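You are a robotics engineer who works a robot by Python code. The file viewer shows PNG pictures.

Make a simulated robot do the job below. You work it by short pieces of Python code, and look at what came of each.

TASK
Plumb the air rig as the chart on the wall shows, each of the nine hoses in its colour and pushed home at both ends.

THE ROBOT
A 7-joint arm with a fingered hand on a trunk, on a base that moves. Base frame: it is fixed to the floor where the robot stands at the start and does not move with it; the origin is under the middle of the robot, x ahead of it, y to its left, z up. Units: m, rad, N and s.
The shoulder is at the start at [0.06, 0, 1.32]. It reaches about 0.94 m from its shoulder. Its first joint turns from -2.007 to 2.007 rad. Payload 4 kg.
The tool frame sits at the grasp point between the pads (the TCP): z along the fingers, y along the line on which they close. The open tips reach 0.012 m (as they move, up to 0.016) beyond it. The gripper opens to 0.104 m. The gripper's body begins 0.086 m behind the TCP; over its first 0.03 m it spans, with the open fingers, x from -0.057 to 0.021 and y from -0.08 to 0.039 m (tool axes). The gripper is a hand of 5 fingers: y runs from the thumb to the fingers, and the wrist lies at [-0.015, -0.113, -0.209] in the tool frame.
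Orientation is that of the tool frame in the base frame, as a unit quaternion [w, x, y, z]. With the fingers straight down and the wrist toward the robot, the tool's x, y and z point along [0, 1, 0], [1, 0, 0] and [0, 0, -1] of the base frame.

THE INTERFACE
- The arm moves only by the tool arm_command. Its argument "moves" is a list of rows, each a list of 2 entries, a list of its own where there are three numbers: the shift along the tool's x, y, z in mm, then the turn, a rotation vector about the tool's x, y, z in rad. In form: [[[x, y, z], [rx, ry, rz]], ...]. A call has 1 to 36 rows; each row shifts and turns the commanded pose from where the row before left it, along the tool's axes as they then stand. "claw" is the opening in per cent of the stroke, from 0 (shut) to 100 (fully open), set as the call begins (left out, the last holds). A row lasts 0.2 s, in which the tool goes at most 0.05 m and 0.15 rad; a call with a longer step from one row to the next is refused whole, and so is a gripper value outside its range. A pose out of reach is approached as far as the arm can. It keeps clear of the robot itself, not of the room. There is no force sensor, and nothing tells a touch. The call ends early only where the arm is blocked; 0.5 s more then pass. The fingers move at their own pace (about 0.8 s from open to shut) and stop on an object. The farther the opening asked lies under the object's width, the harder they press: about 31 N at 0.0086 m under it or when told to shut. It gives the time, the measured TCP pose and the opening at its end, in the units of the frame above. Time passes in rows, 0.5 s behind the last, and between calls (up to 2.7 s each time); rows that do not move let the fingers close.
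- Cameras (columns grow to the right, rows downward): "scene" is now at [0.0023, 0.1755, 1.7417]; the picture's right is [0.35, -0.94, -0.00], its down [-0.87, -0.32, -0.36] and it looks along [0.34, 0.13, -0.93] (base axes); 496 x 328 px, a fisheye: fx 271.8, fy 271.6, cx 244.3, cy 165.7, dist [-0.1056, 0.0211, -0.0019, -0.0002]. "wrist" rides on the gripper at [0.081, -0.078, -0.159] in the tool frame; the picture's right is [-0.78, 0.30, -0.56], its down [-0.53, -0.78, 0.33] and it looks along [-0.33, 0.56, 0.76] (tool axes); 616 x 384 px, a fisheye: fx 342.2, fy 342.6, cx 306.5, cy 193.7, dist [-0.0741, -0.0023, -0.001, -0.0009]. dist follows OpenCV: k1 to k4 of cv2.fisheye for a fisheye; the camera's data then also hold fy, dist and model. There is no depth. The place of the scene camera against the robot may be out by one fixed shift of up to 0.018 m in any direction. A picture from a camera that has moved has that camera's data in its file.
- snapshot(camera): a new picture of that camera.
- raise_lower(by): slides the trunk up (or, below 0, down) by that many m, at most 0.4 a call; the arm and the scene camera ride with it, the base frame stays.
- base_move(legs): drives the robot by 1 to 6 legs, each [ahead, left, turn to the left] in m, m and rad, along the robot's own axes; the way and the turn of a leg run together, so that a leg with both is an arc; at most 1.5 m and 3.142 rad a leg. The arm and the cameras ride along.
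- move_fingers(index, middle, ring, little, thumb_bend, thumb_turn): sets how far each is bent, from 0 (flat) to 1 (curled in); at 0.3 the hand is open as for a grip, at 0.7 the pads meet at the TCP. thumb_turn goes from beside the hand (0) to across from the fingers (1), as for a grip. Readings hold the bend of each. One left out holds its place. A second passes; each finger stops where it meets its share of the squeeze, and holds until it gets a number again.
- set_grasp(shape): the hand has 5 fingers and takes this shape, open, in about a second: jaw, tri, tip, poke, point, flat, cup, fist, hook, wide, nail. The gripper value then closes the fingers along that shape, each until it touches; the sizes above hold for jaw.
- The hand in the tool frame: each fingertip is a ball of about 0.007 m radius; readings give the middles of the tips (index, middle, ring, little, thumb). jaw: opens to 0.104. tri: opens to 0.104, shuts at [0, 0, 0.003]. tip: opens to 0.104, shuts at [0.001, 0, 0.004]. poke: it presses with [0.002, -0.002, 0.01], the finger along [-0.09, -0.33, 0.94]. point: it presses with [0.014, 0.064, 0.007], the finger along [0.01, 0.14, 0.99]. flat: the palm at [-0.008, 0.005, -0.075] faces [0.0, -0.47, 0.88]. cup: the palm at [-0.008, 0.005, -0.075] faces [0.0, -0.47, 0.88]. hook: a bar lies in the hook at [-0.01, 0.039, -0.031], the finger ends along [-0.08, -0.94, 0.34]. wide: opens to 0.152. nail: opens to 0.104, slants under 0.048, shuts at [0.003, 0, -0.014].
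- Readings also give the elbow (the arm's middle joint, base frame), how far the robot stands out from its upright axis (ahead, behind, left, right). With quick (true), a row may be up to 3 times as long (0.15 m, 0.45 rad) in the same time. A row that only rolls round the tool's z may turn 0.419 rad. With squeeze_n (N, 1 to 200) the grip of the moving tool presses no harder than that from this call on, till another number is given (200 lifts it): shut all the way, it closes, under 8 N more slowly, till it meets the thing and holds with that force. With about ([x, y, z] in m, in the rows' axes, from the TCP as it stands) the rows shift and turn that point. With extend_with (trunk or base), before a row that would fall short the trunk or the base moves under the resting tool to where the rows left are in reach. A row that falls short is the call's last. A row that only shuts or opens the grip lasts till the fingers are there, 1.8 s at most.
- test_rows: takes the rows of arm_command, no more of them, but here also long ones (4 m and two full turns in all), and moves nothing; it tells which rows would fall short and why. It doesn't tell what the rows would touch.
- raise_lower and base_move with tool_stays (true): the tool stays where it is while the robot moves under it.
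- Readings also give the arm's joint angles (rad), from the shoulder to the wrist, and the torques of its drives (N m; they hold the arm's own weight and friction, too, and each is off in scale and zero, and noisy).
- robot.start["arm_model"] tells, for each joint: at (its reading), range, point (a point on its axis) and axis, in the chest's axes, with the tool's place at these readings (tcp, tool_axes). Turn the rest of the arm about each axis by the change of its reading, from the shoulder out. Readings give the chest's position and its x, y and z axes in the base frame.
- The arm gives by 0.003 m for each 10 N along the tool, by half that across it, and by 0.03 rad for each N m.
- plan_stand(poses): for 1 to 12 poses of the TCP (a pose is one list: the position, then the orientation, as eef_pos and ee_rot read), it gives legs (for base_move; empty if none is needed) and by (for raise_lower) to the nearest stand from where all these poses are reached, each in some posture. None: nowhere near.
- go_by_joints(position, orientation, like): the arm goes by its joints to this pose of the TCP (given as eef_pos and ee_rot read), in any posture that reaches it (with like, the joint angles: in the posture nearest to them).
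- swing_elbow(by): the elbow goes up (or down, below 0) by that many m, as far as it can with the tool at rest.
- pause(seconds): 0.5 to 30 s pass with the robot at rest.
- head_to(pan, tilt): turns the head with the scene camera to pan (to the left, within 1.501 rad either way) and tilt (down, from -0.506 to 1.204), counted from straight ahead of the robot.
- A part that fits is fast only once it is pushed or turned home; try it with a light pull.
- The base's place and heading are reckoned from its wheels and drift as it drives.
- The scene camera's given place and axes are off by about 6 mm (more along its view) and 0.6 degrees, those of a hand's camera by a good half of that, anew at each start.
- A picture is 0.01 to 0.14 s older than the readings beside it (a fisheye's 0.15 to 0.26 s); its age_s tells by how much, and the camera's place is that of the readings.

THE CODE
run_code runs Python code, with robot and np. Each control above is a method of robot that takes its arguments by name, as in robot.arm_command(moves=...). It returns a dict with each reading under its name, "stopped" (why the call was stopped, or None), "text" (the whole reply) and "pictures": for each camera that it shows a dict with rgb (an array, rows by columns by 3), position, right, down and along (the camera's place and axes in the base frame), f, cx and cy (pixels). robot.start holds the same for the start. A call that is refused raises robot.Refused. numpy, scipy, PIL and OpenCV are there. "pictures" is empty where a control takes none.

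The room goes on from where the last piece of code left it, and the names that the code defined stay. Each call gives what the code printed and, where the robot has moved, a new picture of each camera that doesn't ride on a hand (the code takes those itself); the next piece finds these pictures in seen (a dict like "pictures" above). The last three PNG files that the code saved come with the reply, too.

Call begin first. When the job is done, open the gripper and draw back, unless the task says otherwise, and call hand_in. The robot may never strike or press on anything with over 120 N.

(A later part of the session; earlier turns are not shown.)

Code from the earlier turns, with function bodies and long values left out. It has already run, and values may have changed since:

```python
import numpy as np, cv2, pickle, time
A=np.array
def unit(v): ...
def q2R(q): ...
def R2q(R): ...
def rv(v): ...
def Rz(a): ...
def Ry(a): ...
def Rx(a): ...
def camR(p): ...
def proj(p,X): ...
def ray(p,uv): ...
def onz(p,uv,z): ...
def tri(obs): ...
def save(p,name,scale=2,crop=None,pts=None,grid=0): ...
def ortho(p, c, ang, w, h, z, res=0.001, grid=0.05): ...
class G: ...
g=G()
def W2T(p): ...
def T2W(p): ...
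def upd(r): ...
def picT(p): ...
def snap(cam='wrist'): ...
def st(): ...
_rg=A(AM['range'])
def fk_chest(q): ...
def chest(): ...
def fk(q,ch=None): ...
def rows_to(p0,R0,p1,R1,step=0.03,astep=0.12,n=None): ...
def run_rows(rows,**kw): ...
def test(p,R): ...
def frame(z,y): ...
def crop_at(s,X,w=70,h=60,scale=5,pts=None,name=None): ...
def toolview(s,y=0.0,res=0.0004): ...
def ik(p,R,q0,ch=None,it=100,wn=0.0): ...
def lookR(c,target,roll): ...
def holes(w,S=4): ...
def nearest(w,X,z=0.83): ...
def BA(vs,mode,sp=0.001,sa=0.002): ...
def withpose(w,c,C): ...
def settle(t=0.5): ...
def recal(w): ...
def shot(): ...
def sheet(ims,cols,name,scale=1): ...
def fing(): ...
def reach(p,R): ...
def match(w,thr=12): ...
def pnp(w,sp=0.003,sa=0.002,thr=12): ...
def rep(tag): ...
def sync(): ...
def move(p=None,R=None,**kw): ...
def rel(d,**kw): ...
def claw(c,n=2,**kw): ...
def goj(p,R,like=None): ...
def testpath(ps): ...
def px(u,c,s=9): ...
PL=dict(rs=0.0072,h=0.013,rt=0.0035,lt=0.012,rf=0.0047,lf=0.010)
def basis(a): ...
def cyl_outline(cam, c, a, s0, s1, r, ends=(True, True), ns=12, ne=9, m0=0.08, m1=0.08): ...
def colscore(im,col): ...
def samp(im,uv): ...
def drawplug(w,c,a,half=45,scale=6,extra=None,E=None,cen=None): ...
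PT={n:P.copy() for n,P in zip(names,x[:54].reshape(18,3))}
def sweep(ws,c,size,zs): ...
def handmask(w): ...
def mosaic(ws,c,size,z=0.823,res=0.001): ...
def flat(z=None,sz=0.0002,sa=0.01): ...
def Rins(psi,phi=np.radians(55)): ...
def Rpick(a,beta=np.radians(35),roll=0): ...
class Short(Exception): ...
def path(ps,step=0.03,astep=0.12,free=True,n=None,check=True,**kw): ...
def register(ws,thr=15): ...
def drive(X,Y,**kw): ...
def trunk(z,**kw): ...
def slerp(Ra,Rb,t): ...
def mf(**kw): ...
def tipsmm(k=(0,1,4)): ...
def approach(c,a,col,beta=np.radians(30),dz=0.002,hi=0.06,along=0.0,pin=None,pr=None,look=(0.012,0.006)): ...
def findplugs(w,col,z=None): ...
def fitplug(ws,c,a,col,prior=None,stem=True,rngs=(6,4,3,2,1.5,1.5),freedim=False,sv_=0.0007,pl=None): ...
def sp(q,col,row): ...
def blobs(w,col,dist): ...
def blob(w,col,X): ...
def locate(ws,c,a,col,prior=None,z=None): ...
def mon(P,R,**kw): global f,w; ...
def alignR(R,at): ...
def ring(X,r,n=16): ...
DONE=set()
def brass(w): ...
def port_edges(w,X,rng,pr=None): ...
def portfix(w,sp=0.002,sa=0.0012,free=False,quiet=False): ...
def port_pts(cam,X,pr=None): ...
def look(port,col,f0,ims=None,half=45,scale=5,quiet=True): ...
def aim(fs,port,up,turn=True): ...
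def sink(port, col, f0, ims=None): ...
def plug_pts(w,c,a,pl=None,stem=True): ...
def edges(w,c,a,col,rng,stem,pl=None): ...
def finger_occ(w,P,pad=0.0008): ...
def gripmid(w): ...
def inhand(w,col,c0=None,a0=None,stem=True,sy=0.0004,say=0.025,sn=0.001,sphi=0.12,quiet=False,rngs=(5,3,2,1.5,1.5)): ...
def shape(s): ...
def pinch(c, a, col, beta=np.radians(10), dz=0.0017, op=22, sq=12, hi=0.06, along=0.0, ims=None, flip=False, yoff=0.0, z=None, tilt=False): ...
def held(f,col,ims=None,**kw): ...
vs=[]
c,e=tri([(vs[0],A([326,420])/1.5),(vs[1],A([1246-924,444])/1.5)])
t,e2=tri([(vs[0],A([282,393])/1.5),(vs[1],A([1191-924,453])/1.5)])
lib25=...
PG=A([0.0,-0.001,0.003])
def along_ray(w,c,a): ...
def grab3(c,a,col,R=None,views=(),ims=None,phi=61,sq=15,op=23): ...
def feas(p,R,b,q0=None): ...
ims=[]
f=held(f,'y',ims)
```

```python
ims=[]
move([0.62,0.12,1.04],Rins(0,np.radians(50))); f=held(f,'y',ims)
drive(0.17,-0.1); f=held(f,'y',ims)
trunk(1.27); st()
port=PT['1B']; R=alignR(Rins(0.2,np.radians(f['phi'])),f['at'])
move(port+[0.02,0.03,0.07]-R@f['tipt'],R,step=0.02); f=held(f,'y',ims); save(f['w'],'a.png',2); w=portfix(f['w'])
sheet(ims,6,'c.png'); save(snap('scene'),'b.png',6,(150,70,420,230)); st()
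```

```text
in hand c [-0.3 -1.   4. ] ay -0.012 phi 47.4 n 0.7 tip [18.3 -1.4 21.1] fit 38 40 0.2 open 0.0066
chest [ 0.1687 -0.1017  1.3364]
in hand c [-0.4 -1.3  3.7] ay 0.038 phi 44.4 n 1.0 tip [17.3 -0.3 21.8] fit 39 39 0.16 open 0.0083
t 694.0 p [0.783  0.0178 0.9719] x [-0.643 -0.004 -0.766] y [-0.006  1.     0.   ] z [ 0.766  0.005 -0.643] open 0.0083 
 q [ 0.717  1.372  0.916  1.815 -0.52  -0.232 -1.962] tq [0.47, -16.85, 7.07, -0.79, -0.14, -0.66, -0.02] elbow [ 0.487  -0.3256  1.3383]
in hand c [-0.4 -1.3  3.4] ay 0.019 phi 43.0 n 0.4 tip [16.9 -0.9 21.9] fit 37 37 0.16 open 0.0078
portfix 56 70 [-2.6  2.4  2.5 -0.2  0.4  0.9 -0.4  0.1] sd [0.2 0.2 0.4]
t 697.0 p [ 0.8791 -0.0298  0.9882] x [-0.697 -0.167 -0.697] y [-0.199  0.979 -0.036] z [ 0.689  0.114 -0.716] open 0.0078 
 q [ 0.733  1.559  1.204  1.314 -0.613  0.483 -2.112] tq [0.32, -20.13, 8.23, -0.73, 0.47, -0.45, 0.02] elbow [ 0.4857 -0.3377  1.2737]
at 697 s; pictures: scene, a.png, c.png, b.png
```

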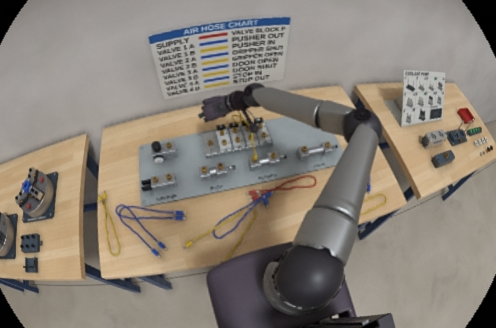

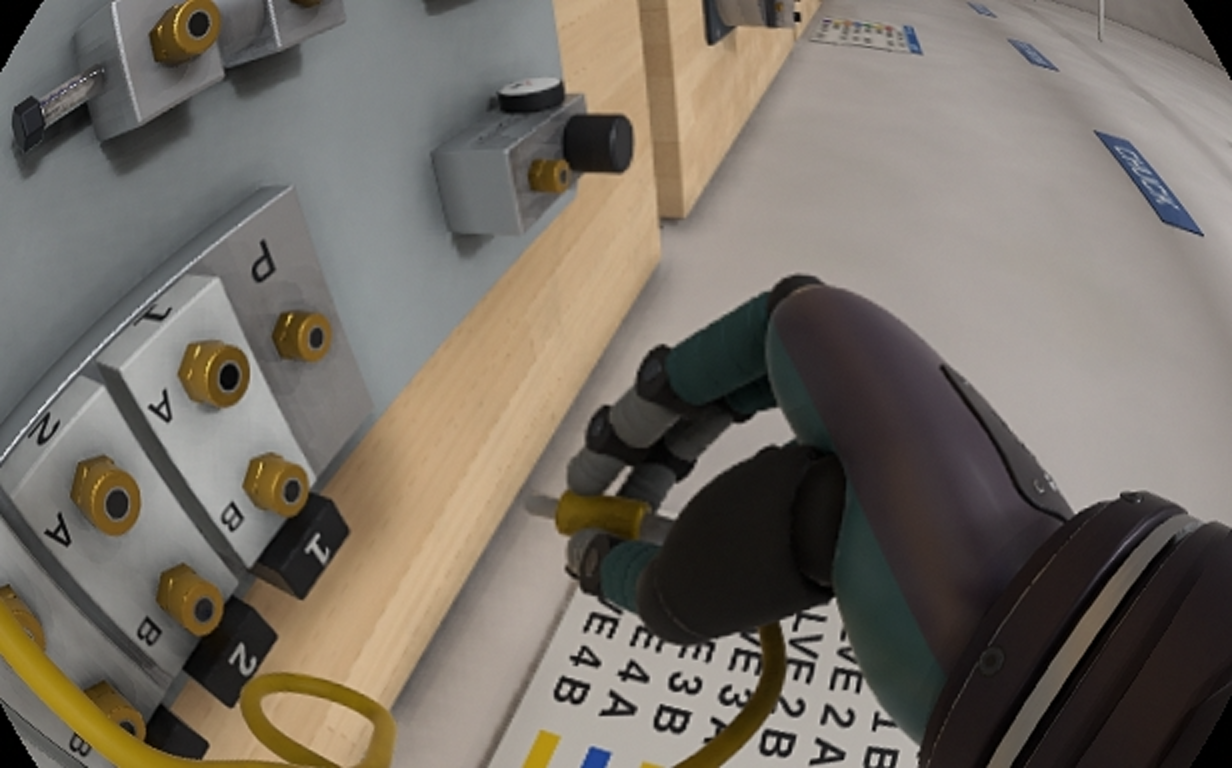

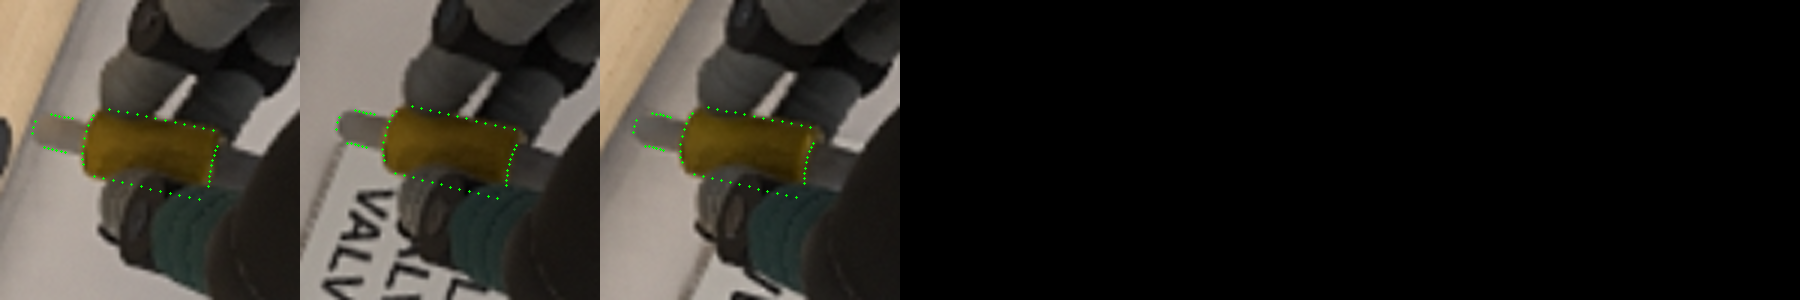

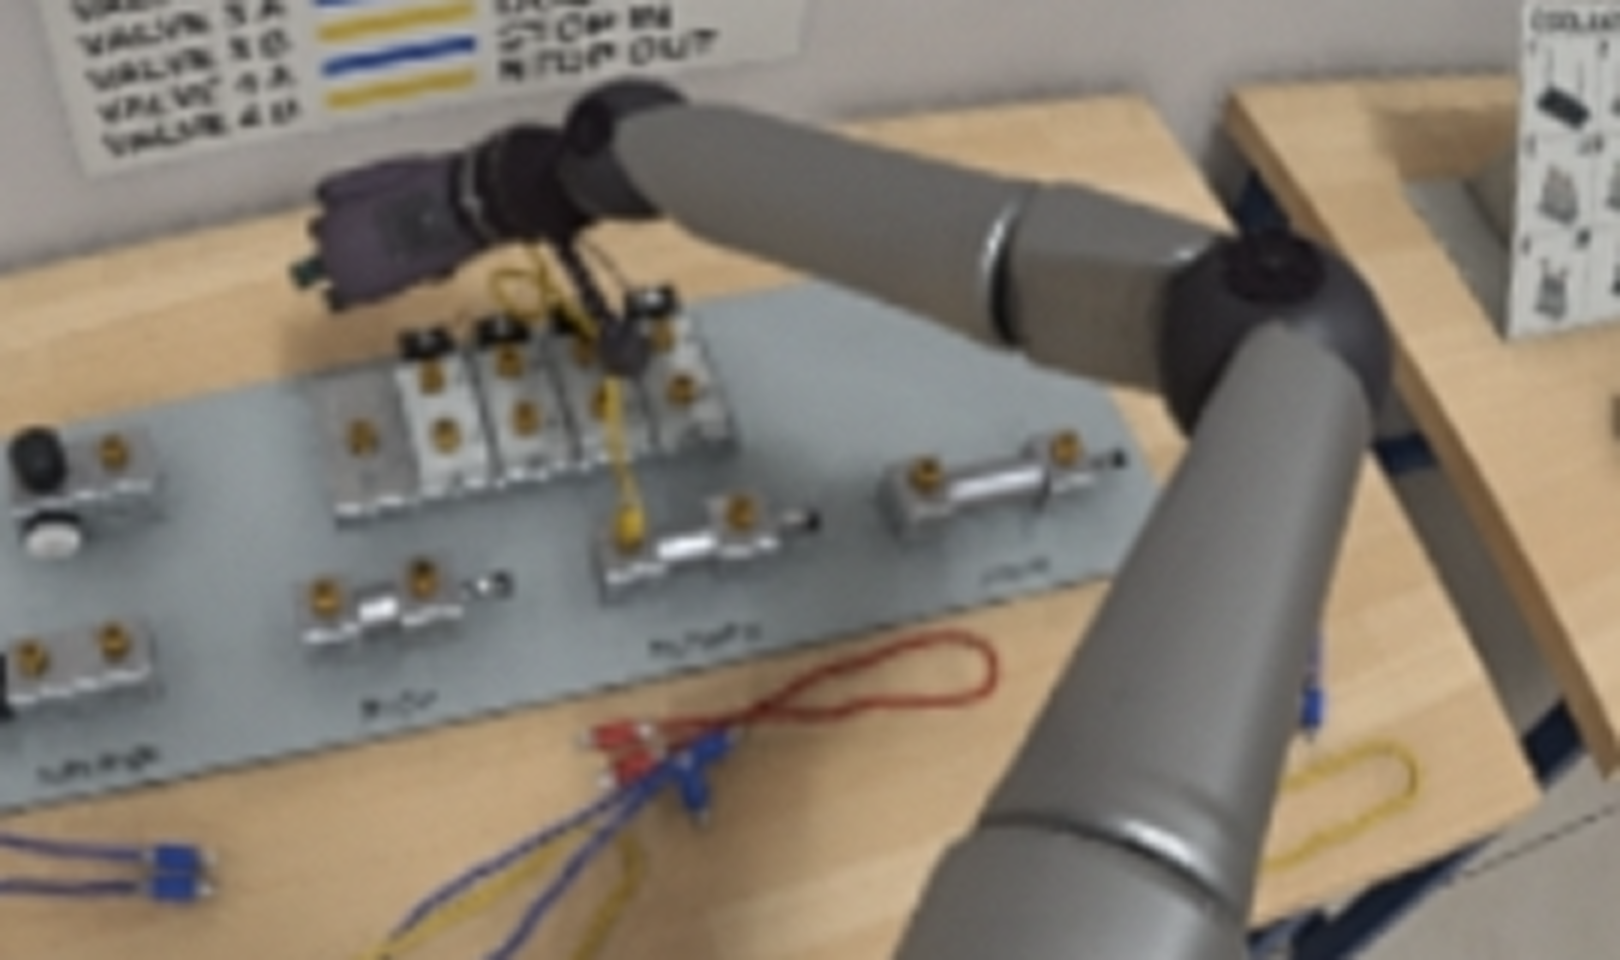

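```python
lib26=r'''
def rereg(w):
    q=portfix(w,sp=0.004); d=q['tp']-w['tp']
    if q['nfix']>=25: g.off=g.off+d*[1,1,0]; g.cp=g.cp+d*[1,1,0]; upd(g.last)
def look(port,col,f0,ims=None,half=45,scale=4):
    w=portfix(shot(),quiet=True); f=inhand(w,col,f0['ct'],f0['at'],quiet=True); tip=f['c']+f['a']*(PL['h']+PL['lt']); e=tip-port
    d=unit((port-w['position'])*[1,1,0]); l=np.cross([0,0,1],d); f['e']=e; f['d']=d; f['l']=l; f['w']=w
    print('tip d %.1f l %.1f up %.1f | tilt %.1f %.1f | c'%(e@d*1000,e@l*1000,e[2]*1000,np.degrees(f['a']@d),np.degrees(f['a']@l)),(f['ct']*1000).round(1),'phi %.1f ay %.2f'%(f['phi'],f['at'][1]),'fit',f['n'],'%.2f'%f['rms'],w['nfix'],'| lag',((g.cp-w['tp'])*1000).round(1),'tq',g.last['joint torques'][1])
    if ims is not None: ims.append(drawplug(w,f['c'],f['a'],half,scale,extra=ring(port,0.004,10),cen=port+[0,0,0.012]))
    if f['n']<12: 
        if ims is not None: sheet(ims,5,'a.png')
        raise Short('plug fit lost')
    return f
def aim(fs,port,up,turn=True,off=(0,0)):
    at=unit(np.median([h['at'] for h in fs],0)); tt=np.median([h['tipt'] for h in fs],0); w=fs[-1]['w']; tp=np.mean([h['w']['tp'] for h in fs],0)
    Rt=alignR(w['tR'],at) if turn else w['tR']; pt=port+[0,0,up]-Rt@tt+off[0]*fs[-1]['d']+off[1]*fs[-1]['l']
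    move(g.cp+(pt-tp),Rt@w['tR'].T@g.cR,free=False,step=0.012,astep=0.08)
def sink(port,col,f0,ims=None):
    w=portfix(shot(),quiet=True); c0=w['tp']+w['tR']@f0['ct']; c0[:2]=port[:2]
    f=fitplug([w],c0,[0,0,-1],col,lambda c,a:np.r_[((c+a*0.02)[:2]-port[:2])/0.0003,a[:2]/0.04],stem=False,rngs=(4,2,1.5,1.5))
    f['ct']=w['tR'].T@(f['c']-w['tp']); f['at']=w['tR'].T@f['a']; f['w']=w; f['gap']=f['c'][2]-PL['h']-port[2]; f['lag']=g.cp-w['tp']
    print('gap %.1f'%(f['gap']*1000),'c',(f['ct']*1000).round(1),'fit',f['n'],'%.2f'%f['rms'],'tool z %.1f'%((w['tp'][2]-port[2])*1000),'lag',(f['lag']*1000).round(1),'tq',g.last['joint torques'][1],g.last['joint torques'][5],tipsmm())
    if ims is not None: ims.append(drawplug(w,f['c'],f['a'],45,4,cen=port+[0,0,0.012]))
    return f
def hover(name,col,f,ims):
    port=PT[name]; f=look(port,col,f); aim([f],port,0.014); f=look(port,col,f,ims)
    for k in range(8):
        ph=f['phi']; settle(2.0); f=look(port,col,f)
        if abs(f['phi']-ph)<0.9: break
    aim([f],port,0.006); fs=[]
    for k in range(2): f=look(port,col,f); fs.append(f)
    aim(fs,port,0.0025); fs=[]
    for k in range(2): f=look(port,col,f,ims if k else None); fs.append(f)
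    return fs
def enter(name,col,fs,ims,off=(0,0)):
    port=PT[name]; lag0=(g.cp-fs[-1]['w']['tp']); aim(fs,port,0.0008,turn=False,off=off); f=look(port,col,fs[-1])
    e=f['e']-off[0]*f['d']-off[1]*f['l']; rel([-e[0]*0.6,-e[1]*0.6,-e[2]-0.0025],free=False); rel([0,0,-0.003],free=False)
    f=sink(port,col,f,ims); f['lag0']=lag0; print('lag0',(lag0*1000).round(1)); return f
def push(name,col,f,ims,lag0=None,maxlag=0.013):
    port=PT[name]; lag0=f['lag0'] if lag0 is None else lag0
    for k in range(9):
        rel([0,0,-0.003],free=False); f=sink(port,col,f); L=lag0[2]-f['lag'][2]
        if f['gap']<0.0024 and L>0.006: break
        if L>maxlag or np.linalg.norm(f['ct']-PG)>0.008: 
            ims.append(drawplug(f['w'],f['c'],f['a'],45,4)); rel([0,0,L],free=False); sheet(ims,5,'a.png'); raise Short('not home')
    ims.append(drawplug(f['w'],f['c'],f['a'],45,4,cen=port+[0,0,0.012])); g0=f['gap']
    rel([0,0,L+0.004],free=False,step=0.005); f=sink(port,col,f,ims); ok=f['gap']<0.0026 and f['lag'][2]-lag0[2]>0.0012
    rel(lag0-f['lag'],free=False); print('HOME' if ok else 'DOUBTFUL',name)
    if ok: DONE.add(name)
    f['ok']=ok; return f
def letgo(up=0.12,back=0.03,op=22):
    claw(op,3); sync(); hh=unit(g.cR[:,2]*[1,1,0]); rel(-hh*back+[0,0,0.012],step=0.01)
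'''
open('lib.py','a').write(lib26); exec(lib26)
rereg(f['w']); ims=[]; fs=hover('1B','y',f,ims); f=enter('1B','y',fs,ims); sheet(ims,5,'a.png',1.0); save(f['w'],'b.png',2)
```

```text
portfix 56 72 [-2.7  2.3  2.9 -0.3  0.2  0.9 -0.5  0. ] sd [0.2 0.2 0.4]
tip d 30.5 l 20.9 up 73.1 | tilt 0.9 -1.3 | c [-0.4 -1.3  3.4] phi 43.0 ay 0.02 fit 37 0.18 55 | lag [ 0.7 -0.8 -2.9] tq -20.07
tip d 0.1 l -1.1 up 8.5 | tilt -1.3 -0.8 | c [-0.2 -1.4  3.1] phi 44.2 ay 0.00 fit 37 0.22 64 | lag [-0.6 -0.8  2.7] tq -20.41
tip d 0.3 l -1.1 up 8.8 | tilt -1.0 -0.6 | c [-0.2 -1.5  3.1] phi 43.9 ay 0.01 fit 39 0.20 63 | lag [-0.6 -0.8  2.5] tq -19.92
tip d 0.0 l -0.2 up 7.0 | tilt 0.1 -0.0 | c [-0.2 -1.4  3.1] phi 43.7 ay 0.00 fit 38 0.22 71 | lag [-0.7 -0.6  1.5] tq -20.05
tip d 0.1 l -0.1 up 6.8 | tilt -0.1 0.0 | c [-0.3 -1.4  3.2] phi 43.9 ay 0.00 fit 38 0.23 75 | lag [-0.7 -0.7  1.6] tq -19.92
tip d -0.5 l 0.6 up 2.5 | tilt 0.2 0.1 | c [-0.3 -1.4  3.1] phi 43.6 ay 0.01 fit 38 0.22 74 | lag [ 0.1 -0.7  1.6] tq -20.04
tip d -0.6 l 0.5 up 2.5 | tilt -0.1 0.1 | c [-0.3 -1.4  3.1] phi 43.9 ay 0.00 fit 37 0.24 79 | lag [ 0.  -0.8  1.6] tq -19.95
tip d -0.3 l -0.2 up 0.6 | tilt -1.3 0.1 | c [-0.2 -1.4  3.3] phi 45.0 ay -0.00 fit 39 0.18 73 | lag [-0.1 -0.6  1.6] tq -19.91
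gap 12.3 c [-0.7 -1.7  2.3] fit 24 0.22 tool z 26.4 lag [ 0.1 -0.4 -2.7] tq -16.59 -0.03 [[10.0, 9.4, 4.2], [-9.3, 9.8, 3.0], [0.6, -13.4, 3.7]]
lag0 [ 0.  -0.8  1.6]
at 708 s; pictures: scene, a.png, b.png
```

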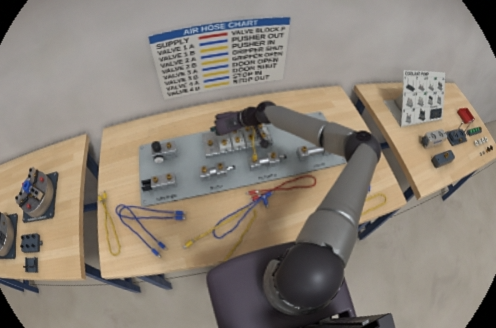

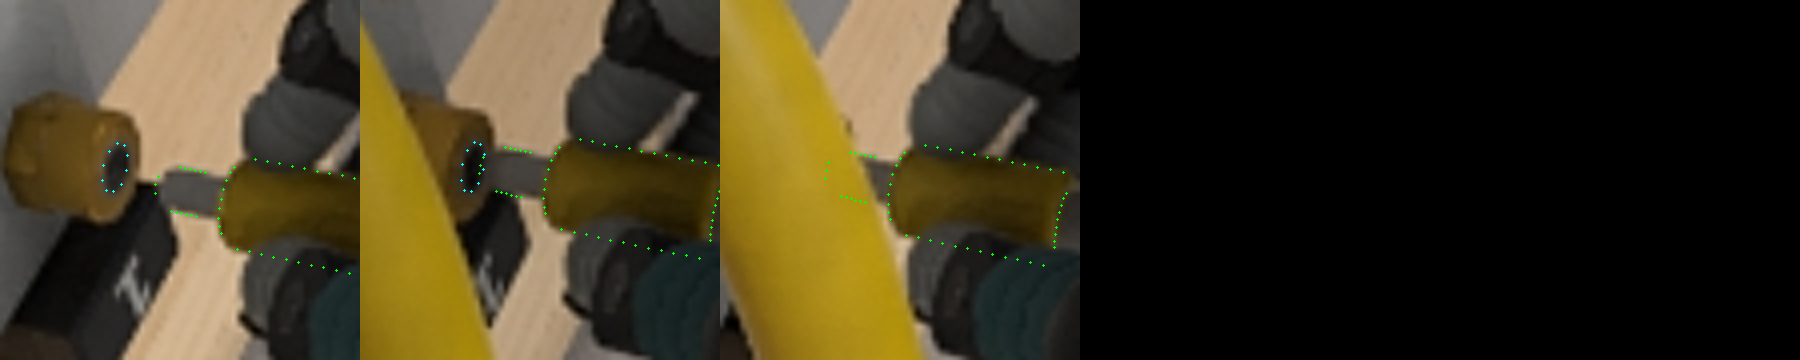

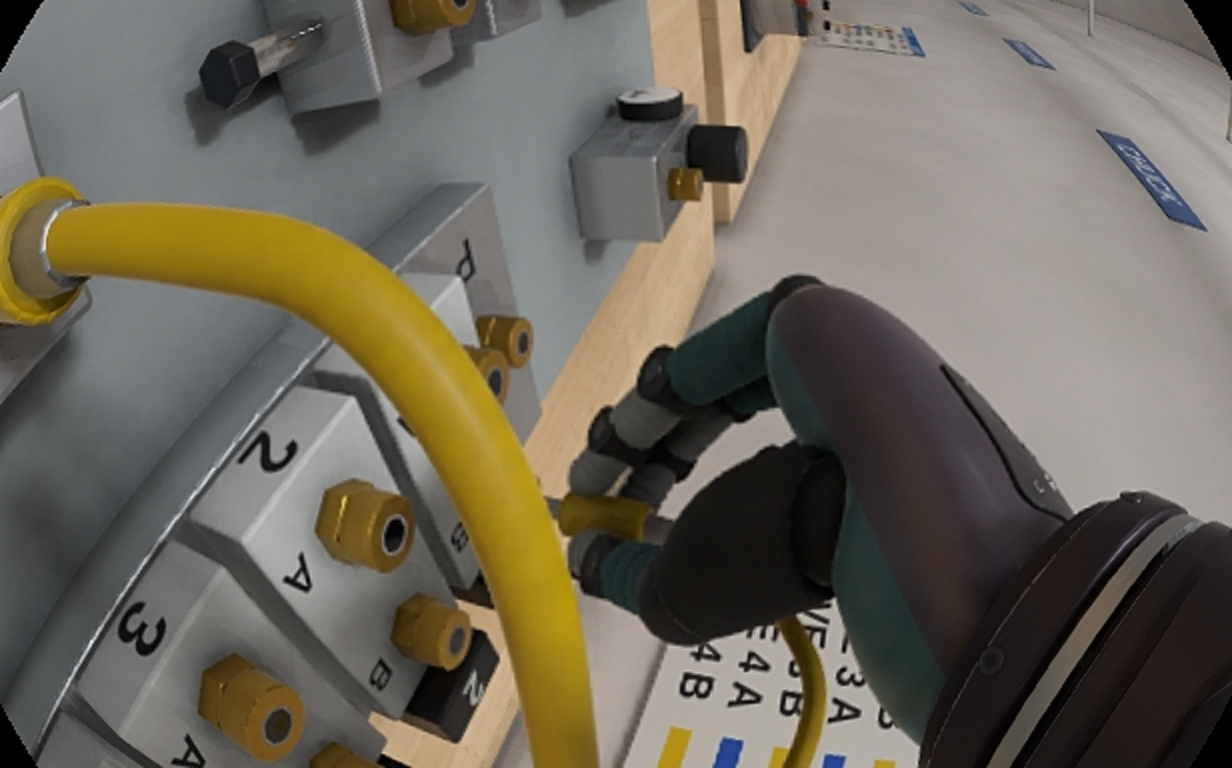

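```python
s=open('lib.py').read()
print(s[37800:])
w=shot(); save(w,'a.png',2); sc=snap('scene'); save(sc,'b.png',3); st()
```

```text
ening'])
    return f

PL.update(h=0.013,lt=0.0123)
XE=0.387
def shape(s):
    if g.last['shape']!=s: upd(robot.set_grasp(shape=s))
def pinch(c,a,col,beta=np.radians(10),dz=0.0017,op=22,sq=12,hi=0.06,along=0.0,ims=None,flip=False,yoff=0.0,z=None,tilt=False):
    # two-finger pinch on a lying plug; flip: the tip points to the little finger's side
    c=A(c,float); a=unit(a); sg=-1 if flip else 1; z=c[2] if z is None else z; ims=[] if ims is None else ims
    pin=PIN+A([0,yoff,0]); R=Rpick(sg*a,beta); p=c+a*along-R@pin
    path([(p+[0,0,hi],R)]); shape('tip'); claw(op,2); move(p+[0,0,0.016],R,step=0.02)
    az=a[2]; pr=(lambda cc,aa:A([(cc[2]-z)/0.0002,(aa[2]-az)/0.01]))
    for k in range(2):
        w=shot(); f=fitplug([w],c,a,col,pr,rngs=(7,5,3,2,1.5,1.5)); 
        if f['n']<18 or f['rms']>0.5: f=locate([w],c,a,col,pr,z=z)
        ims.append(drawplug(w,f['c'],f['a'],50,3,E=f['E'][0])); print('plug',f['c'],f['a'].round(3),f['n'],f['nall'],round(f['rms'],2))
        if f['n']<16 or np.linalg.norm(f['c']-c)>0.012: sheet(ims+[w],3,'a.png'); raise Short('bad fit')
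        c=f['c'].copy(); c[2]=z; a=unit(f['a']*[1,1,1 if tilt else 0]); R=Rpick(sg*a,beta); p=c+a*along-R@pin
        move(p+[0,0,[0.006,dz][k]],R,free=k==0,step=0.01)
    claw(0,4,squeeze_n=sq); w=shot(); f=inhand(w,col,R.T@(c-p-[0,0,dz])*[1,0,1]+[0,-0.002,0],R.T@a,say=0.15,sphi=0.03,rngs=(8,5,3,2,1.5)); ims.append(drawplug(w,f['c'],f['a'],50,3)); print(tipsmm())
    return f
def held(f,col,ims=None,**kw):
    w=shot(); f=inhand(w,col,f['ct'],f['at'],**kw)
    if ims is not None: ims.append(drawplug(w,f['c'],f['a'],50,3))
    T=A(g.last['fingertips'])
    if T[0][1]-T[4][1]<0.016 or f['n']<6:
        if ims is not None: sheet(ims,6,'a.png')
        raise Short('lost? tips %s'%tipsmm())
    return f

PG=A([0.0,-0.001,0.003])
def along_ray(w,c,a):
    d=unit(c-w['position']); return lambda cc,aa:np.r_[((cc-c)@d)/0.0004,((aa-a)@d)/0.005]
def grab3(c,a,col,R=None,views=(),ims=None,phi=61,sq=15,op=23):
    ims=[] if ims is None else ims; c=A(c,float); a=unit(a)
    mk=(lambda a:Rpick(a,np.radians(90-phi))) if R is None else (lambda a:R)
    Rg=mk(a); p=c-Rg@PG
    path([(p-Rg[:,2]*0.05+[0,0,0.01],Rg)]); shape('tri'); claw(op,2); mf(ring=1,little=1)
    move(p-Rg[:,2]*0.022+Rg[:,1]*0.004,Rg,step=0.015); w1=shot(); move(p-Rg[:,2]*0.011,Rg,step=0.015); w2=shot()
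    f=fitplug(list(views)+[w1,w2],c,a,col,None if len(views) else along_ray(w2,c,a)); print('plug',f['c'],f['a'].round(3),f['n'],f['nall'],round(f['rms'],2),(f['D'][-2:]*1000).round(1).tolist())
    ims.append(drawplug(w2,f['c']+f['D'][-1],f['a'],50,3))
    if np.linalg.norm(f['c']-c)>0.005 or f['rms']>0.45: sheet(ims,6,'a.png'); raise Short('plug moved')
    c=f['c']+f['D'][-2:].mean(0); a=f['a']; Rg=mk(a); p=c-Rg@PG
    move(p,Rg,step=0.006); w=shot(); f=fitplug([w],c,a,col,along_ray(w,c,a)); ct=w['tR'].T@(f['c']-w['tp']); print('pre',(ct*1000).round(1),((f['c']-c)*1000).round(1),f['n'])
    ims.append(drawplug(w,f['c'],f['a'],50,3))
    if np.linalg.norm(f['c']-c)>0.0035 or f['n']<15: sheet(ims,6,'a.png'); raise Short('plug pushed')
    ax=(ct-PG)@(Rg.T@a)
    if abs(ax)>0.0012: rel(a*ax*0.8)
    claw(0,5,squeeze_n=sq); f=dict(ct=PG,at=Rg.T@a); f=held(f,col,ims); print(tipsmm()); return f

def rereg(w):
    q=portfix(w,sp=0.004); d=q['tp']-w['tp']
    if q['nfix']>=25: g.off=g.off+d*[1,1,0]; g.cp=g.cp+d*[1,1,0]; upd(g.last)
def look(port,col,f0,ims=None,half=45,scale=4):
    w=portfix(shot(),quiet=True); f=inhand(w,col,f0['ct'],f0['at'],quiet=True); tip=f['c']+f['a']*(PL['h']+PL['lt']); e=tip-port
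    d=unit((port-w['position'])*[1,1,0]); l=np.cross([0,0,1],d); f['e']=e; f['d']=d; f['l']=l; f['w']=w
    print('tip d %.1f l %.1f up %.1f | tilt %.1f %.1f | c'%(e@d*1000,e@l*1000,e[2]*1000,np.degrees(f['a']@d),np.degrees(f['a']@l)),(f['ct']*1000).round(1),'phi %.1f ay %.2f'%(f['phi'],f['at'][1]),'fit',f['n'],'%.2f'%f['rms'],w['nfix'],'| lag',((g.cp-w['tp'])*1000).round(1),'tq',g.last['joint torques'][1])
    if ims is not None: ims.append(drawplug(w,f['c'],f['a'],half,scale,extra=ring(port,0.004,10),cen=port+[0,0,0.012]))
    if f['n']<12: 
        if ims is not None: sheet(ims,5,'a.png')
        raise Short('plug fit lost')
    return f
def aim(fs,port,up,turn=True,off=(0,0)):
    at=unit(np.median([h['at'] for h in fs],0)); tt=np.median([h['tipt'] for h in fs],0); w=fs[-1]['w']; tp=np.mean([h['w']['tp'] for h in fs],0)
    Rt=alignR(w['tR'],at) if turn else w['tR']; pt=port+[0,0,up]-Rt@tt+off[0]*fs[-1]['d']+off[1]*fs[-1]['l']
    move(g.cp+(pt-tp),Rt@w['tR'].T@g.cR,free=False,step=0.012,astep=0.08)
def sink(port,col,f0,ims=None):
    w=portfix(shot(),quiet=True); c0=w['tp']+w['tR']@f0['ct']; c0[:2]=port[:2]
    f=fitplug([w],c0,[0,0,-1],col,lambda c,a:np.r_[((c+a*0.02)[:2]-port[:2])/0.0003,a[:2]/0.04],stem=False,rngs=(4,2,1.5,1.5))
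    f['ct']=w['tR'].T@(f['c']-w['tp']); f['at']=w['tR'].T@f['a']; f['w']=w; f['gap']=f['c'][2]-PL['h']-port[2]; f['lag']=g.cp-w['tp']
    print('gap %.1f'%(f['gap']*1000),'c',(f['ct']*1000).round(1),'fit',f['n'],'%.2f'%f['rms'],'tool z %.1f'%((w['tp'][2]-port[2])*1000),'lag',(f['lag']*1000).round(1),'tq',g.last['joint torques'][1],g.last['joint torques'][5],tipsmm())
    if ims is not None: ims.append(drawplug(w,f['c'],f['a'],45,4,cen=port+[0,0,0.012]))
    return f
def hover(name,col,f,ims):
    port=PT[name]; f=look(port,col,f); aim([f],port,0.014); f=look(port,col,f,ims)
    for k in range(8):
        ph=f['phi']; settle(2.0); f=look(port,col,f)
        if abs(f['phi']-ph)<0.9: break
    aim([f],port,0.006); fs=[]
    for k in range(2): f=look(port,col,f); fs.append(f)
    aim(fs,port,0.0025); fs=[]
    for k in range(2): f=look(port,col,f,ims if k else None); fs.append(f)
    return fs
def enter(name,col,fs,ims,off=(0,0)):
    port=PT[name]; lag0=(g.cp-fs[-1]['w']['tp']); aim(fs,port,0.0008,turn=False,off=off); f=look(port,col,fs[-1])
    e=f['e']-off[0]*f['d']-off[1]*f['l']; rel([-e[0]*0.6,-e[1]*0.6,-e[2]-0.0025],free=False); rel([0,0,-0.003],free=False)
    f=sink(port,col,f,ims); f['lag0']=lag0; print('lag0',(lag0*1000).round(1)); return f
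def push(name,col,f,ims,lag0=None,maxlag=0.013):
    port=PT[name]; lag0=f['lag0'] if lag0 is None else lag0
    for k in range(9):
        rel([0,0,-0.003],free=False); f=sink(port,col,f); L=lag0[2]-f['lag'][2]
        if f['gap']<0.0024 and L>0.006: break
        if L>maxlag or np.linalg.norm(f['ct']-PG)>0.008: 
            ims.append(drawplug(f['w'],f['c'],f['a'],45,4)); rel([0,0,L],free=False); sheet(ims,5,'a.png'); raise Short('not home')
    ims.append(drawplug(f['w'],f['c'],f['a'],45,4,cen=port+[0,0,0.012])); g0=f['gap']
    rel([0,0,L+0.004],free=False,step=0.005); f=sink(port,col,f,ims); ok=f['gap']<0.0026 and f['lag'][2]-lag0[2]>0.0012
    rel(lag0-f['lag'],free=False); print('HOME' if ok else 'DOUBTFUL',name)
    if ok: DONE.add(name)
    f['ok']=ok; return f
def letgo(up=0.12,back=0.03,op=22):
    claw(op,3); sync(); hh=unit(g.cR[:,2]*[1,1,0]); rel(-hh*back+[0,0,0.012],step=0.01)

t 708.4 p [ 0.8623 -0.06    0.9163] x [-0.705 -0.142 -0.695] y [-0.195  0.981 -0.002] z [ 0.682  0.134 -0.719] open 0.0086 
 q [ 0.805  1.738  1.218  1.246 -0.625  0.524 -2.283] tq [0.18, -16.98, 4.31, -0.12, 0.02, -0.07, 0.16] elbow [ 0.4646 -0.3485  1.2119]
at 708 s; pictures: scene, a.png, b.png
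```

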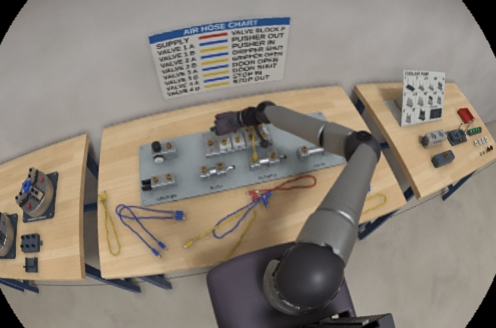

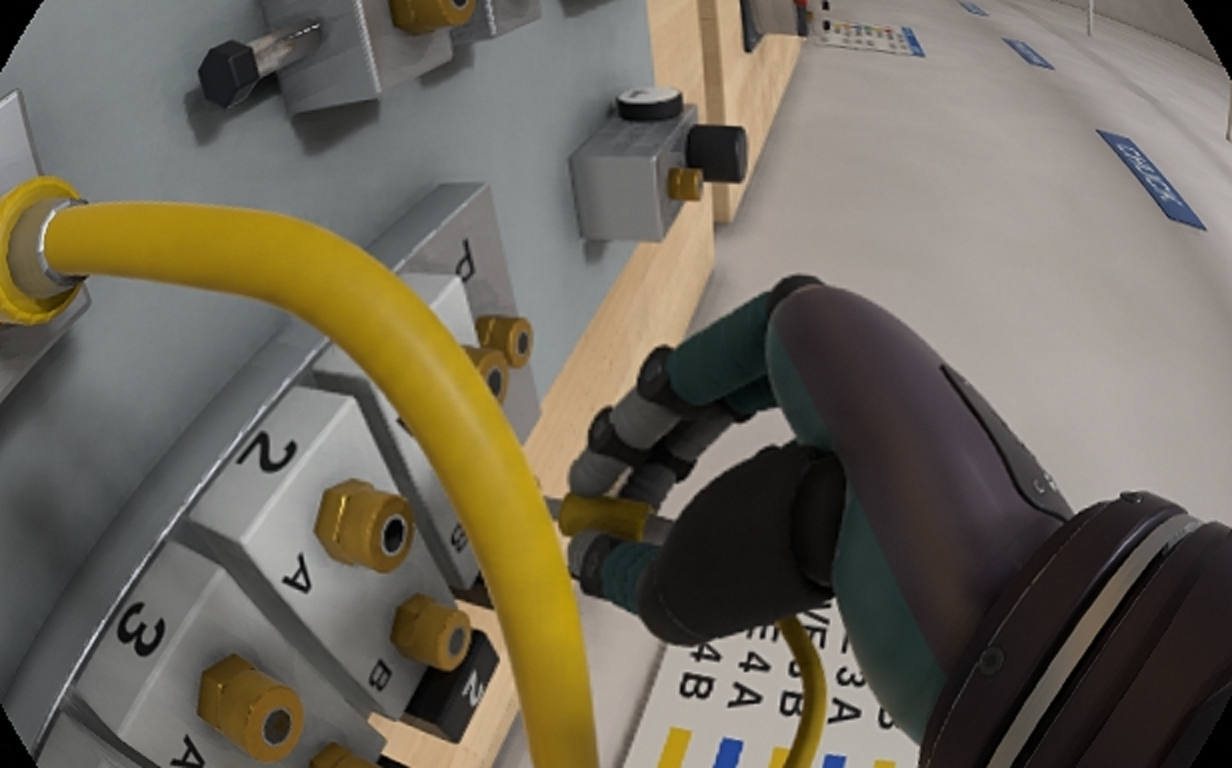

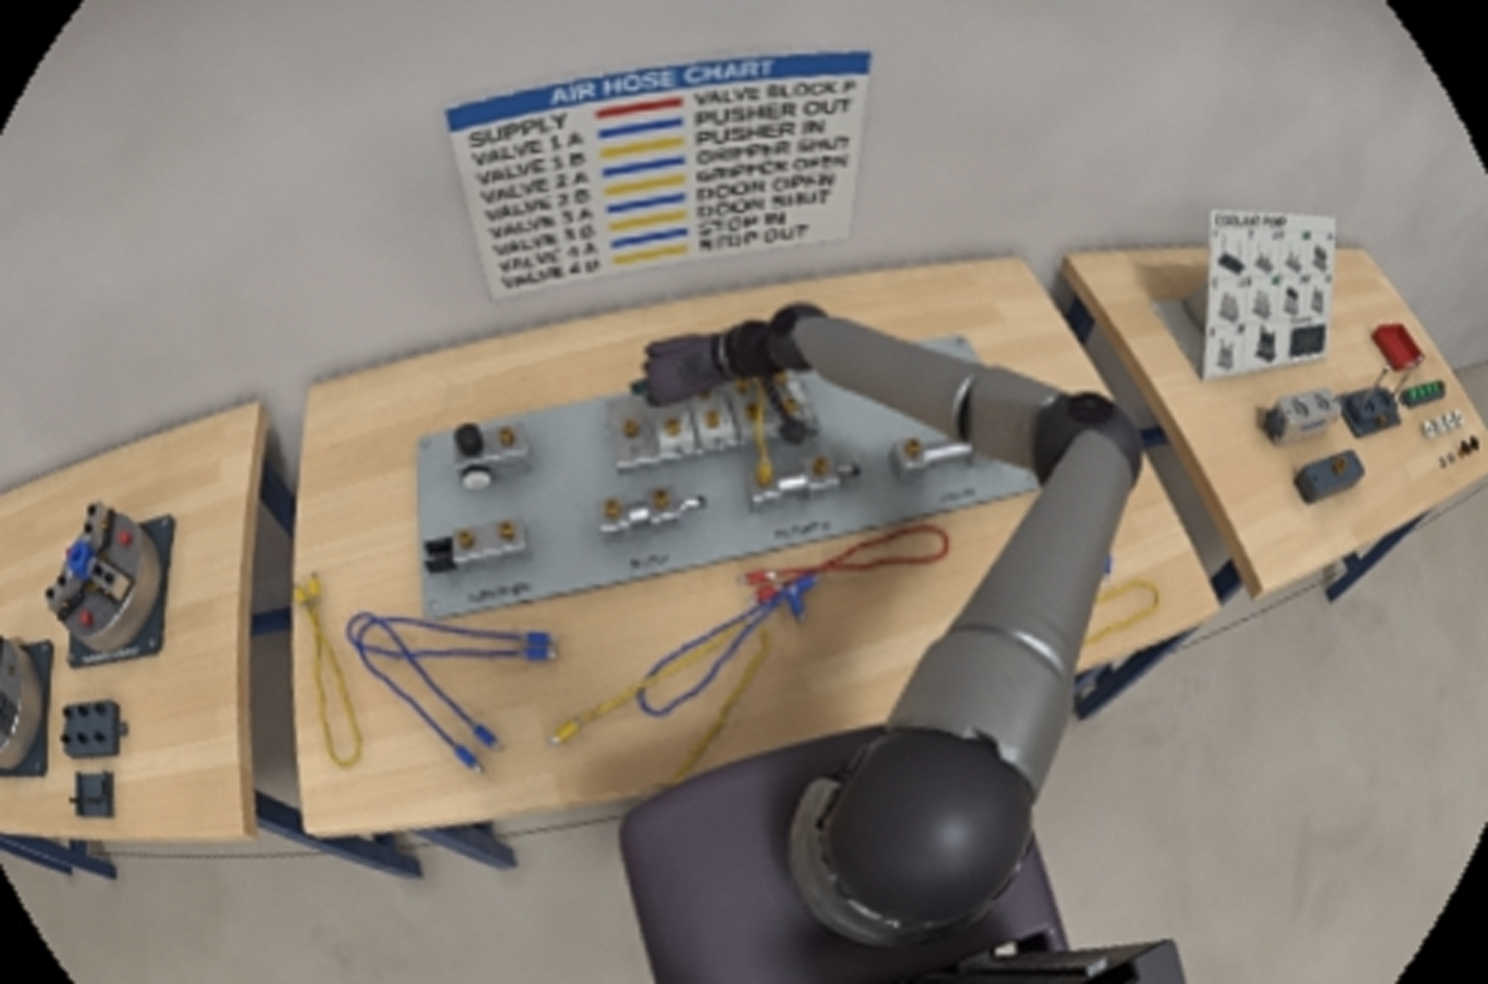

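```python
def addlib(code):
    exec(code,globals()); open('lib.py','a').write('\n'+code+'\n')
addlib('''
def yaw(d,about=None,**kw):
    c=g.cp+g.cR@PG if about is None else A(about)
    return move(c+Rz(d)@(g.cp-c),Rz(d)@g.cR,**kw)
''')
rel([0,0,0.016],free=False,step=0.008); settle()
ims=[]; f=look(port,'y',f,ims)
yaw(-0.35,astep=0.08)
f=look(port,'y',f,ims); save(f['w'],'b.png',2); sheet(ims,4,'a.png'); st()
```

```text
tip d -0.3 l -1.4 up 9.8 | tilt 0.1 -0.1 | c [ 0.1 -1.5  3.4] phi 43.8 ay 0.00 fit 39 0.20 78 | lag [-0.4  0.6  2. ] tq -19.72
tip d 0.1 l 1.0 up 11.0 | tilt 1.1 0.0 | c [ 0.  -1.6  3.2] phi 42.8 ay 0.01 fit 39 0.19 73 | lag [ 0.8 -1.3  0.3] tq -19.43
t 712.2 p [ 0.8617 -0.0594  0.9285] x [-0.713  0.11  -0.692] y [ 0.152  0.988 -0.   ] z [ 0.684 -0.106 -0.722] open 0.0075 
 q [ 0.721  1.499  0.942  1.471 -0.538 -0.002 -1.885] tq [0.27, -19.43, 7.38, -1.45, 0.04, -0.56, 0.0] elbow [ 0.4858 -0.3311  1.2922]
at 712 s; pictures: scene, b.png, a.png
```

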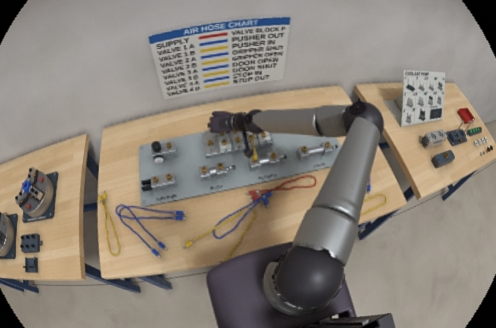

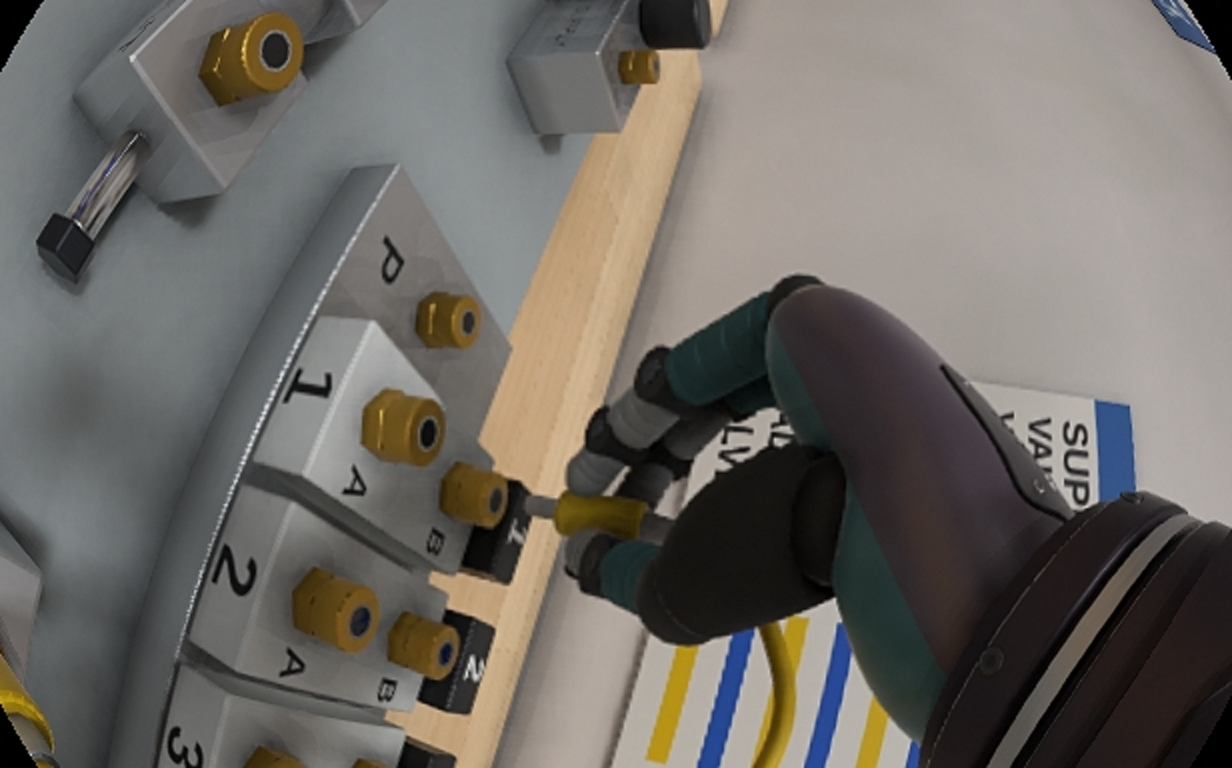

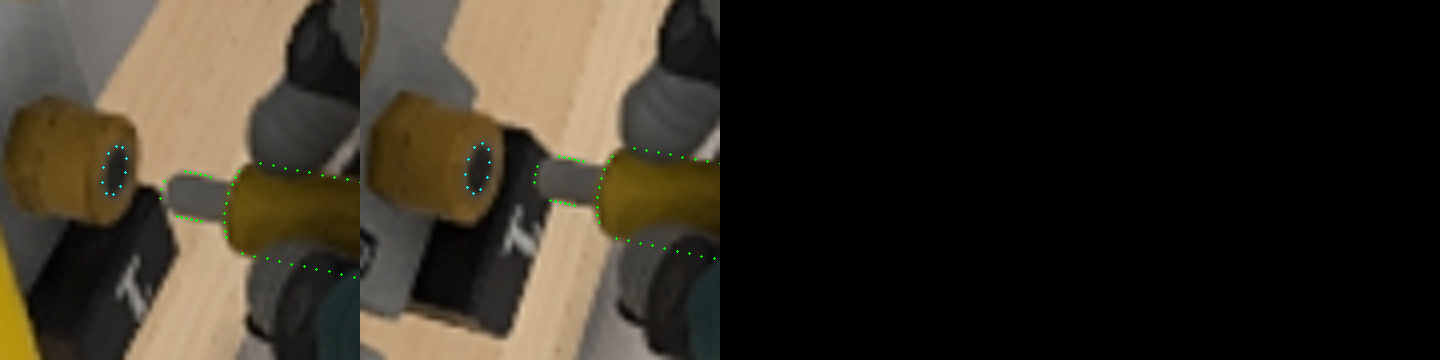

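```python
ims=[]; fs=hover('1B','y',f,ims); f=enter('1B','y',fs,ims); sheet(ims,4,'a.png')
```

```text
tip d 0.0 l 1.0 up 11.0 | tilt 0.8 -0.1 | c [ 0.  -1.6  3.2] phi 43.0 ay 0.00 fit 38 0.21 72 | lag [ 0.7 -1.3  0.4] tq -19.45
tip d 2.6 l -1.9 up 13.0 | tilt 4.2 -1.0 | c [-0.1 -1.5  3.3] phi 38.9 ay 0.02 fit 38 0.16 81 | lag [-0.2 -0.1  1.6] tq -19.65
tip d 12.1 l -3.1 up 17.6 | tilt 24.4 -4.9 | c [-1.8 -0.8  1.9] phi 18.0 ay 0.10 fit 31 0.23 82 | lag [-0.2 -0.1  1.6] tq -19.78
tip d 14.0 l -7.7 up 20.5 | tilt 28.1 -12.5 | c [-3.4 -1.8  1.4] phi 10.7 ay 0.01 fit 14 0.28 82 | lag [-0.2 -0.1  1.6] tq -19.61
tip d 13.6 l -7.9 up 19.9 | tilt 27.5 -11.6 | c [-3.3 -2.4  1.8] phi 11.7 ay 0.02 fit 16 0.35 83 | lag [-0.2 -0.1  1.6] tq -19.82
tip d 13.3 l -5.4 up 21.1 | tilt 30.1 -7.8 | c [-2.6 -2.2  0. ] phi 10.7 ay 0.10 fit 23 0.24 84 | lag [-0.1 -0.1  1.6] tq -19.7
tip d 15.2 l -9.3 up 20.2 | tilt 29.5 -13.0 | c [-3.7 -2.8  2.7] phi 8.9 ay 0.01 fit 15 0.36 83 | lag [-0.2 -0.1  1.6] tq -19.67
tip d 13.5 l -7.4 up 20.0 | tilt 28.5 -10.2 | c [-2.9 -2.7  1.4] phi 11.3 ay 0.05 fit 16 0.25 84 | lag [-0.2 -0.1  1.6] tq -19.61
tip d 13.4 l -7.9 up 19.7 | tilt 27.7 -10.8 | c [-3.1 -2.8  1.7] phi 11.9 ay 0.04 fit 17 0.31 81 | lag [-0.2 -0.1  1.6] tq -19.64
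tip d -7.2 l 5.3 up 8.3 | tilt -14.0 8.7 | c [-1.4 -1.1  4.4] phi 28.6 ay 0.04 fit 15 0.36 55 | lag [ 0.5  0.7 -2.6] tq -22.83
tip d -8.2 l 5.3 up 9.7 | tilt -16.4 8.1 | c [-1.6 -0.7  3.5] phi 30.4 ay 0.01 fit 9 0.51 57 | lag [ 0.7  0.9 -2.8] tq -22.59
Traceback (most recent call last):
  File "code87", line 1, in <module>
    ims=[]; fs=hover('1B','y',f,ims); f=enter('1B','y',fs,ims); sheet(ims,4,'a.png')
               ~~~~~^^^^^^^^^^^^^^^^
Short: plug fit lost
at 742 s; pictures: scene
```

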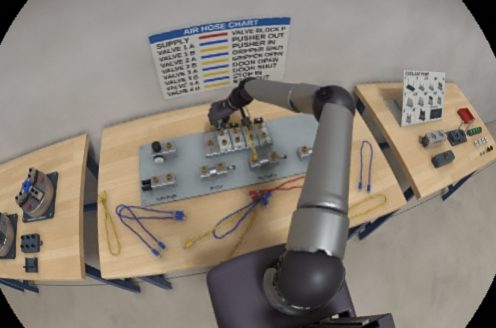

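```python
w=shot(); save(w,'b.png',2); sheet(ims,4,'a.png'); st(); print(tipsmm((0,1,2,3,4))); sc=snap('scene'); save(sc,'c.png',6,(180,70,330,190))
```

```text
t 744.6 p [ 0.8601 -0.0594  0.924 ] x [-0.971  0.124 -0.207] y [ 0.135  0.99  -0.042] z [ 0.199 -0.069 -0.978] open 0.0 
 q [ 0.497  1.45   0.862  1.04  -0.344  0.707 -1.623] tq [0.25, -22.57, 5.83, -3.63, 0.48, -0.2, 0.01] elbow [ 0.5297 -0.261   1.3154]
[[6.3, 1.5, 3.1], [-8.2, 1.6, 5.2], [-25.4, -3.8, -65.5], [-37.3, -5.4, -69.9], [-0.6, -3.9, 3.6]]
at 746 s; pictures: scene, b.png, a.png, c.png
```

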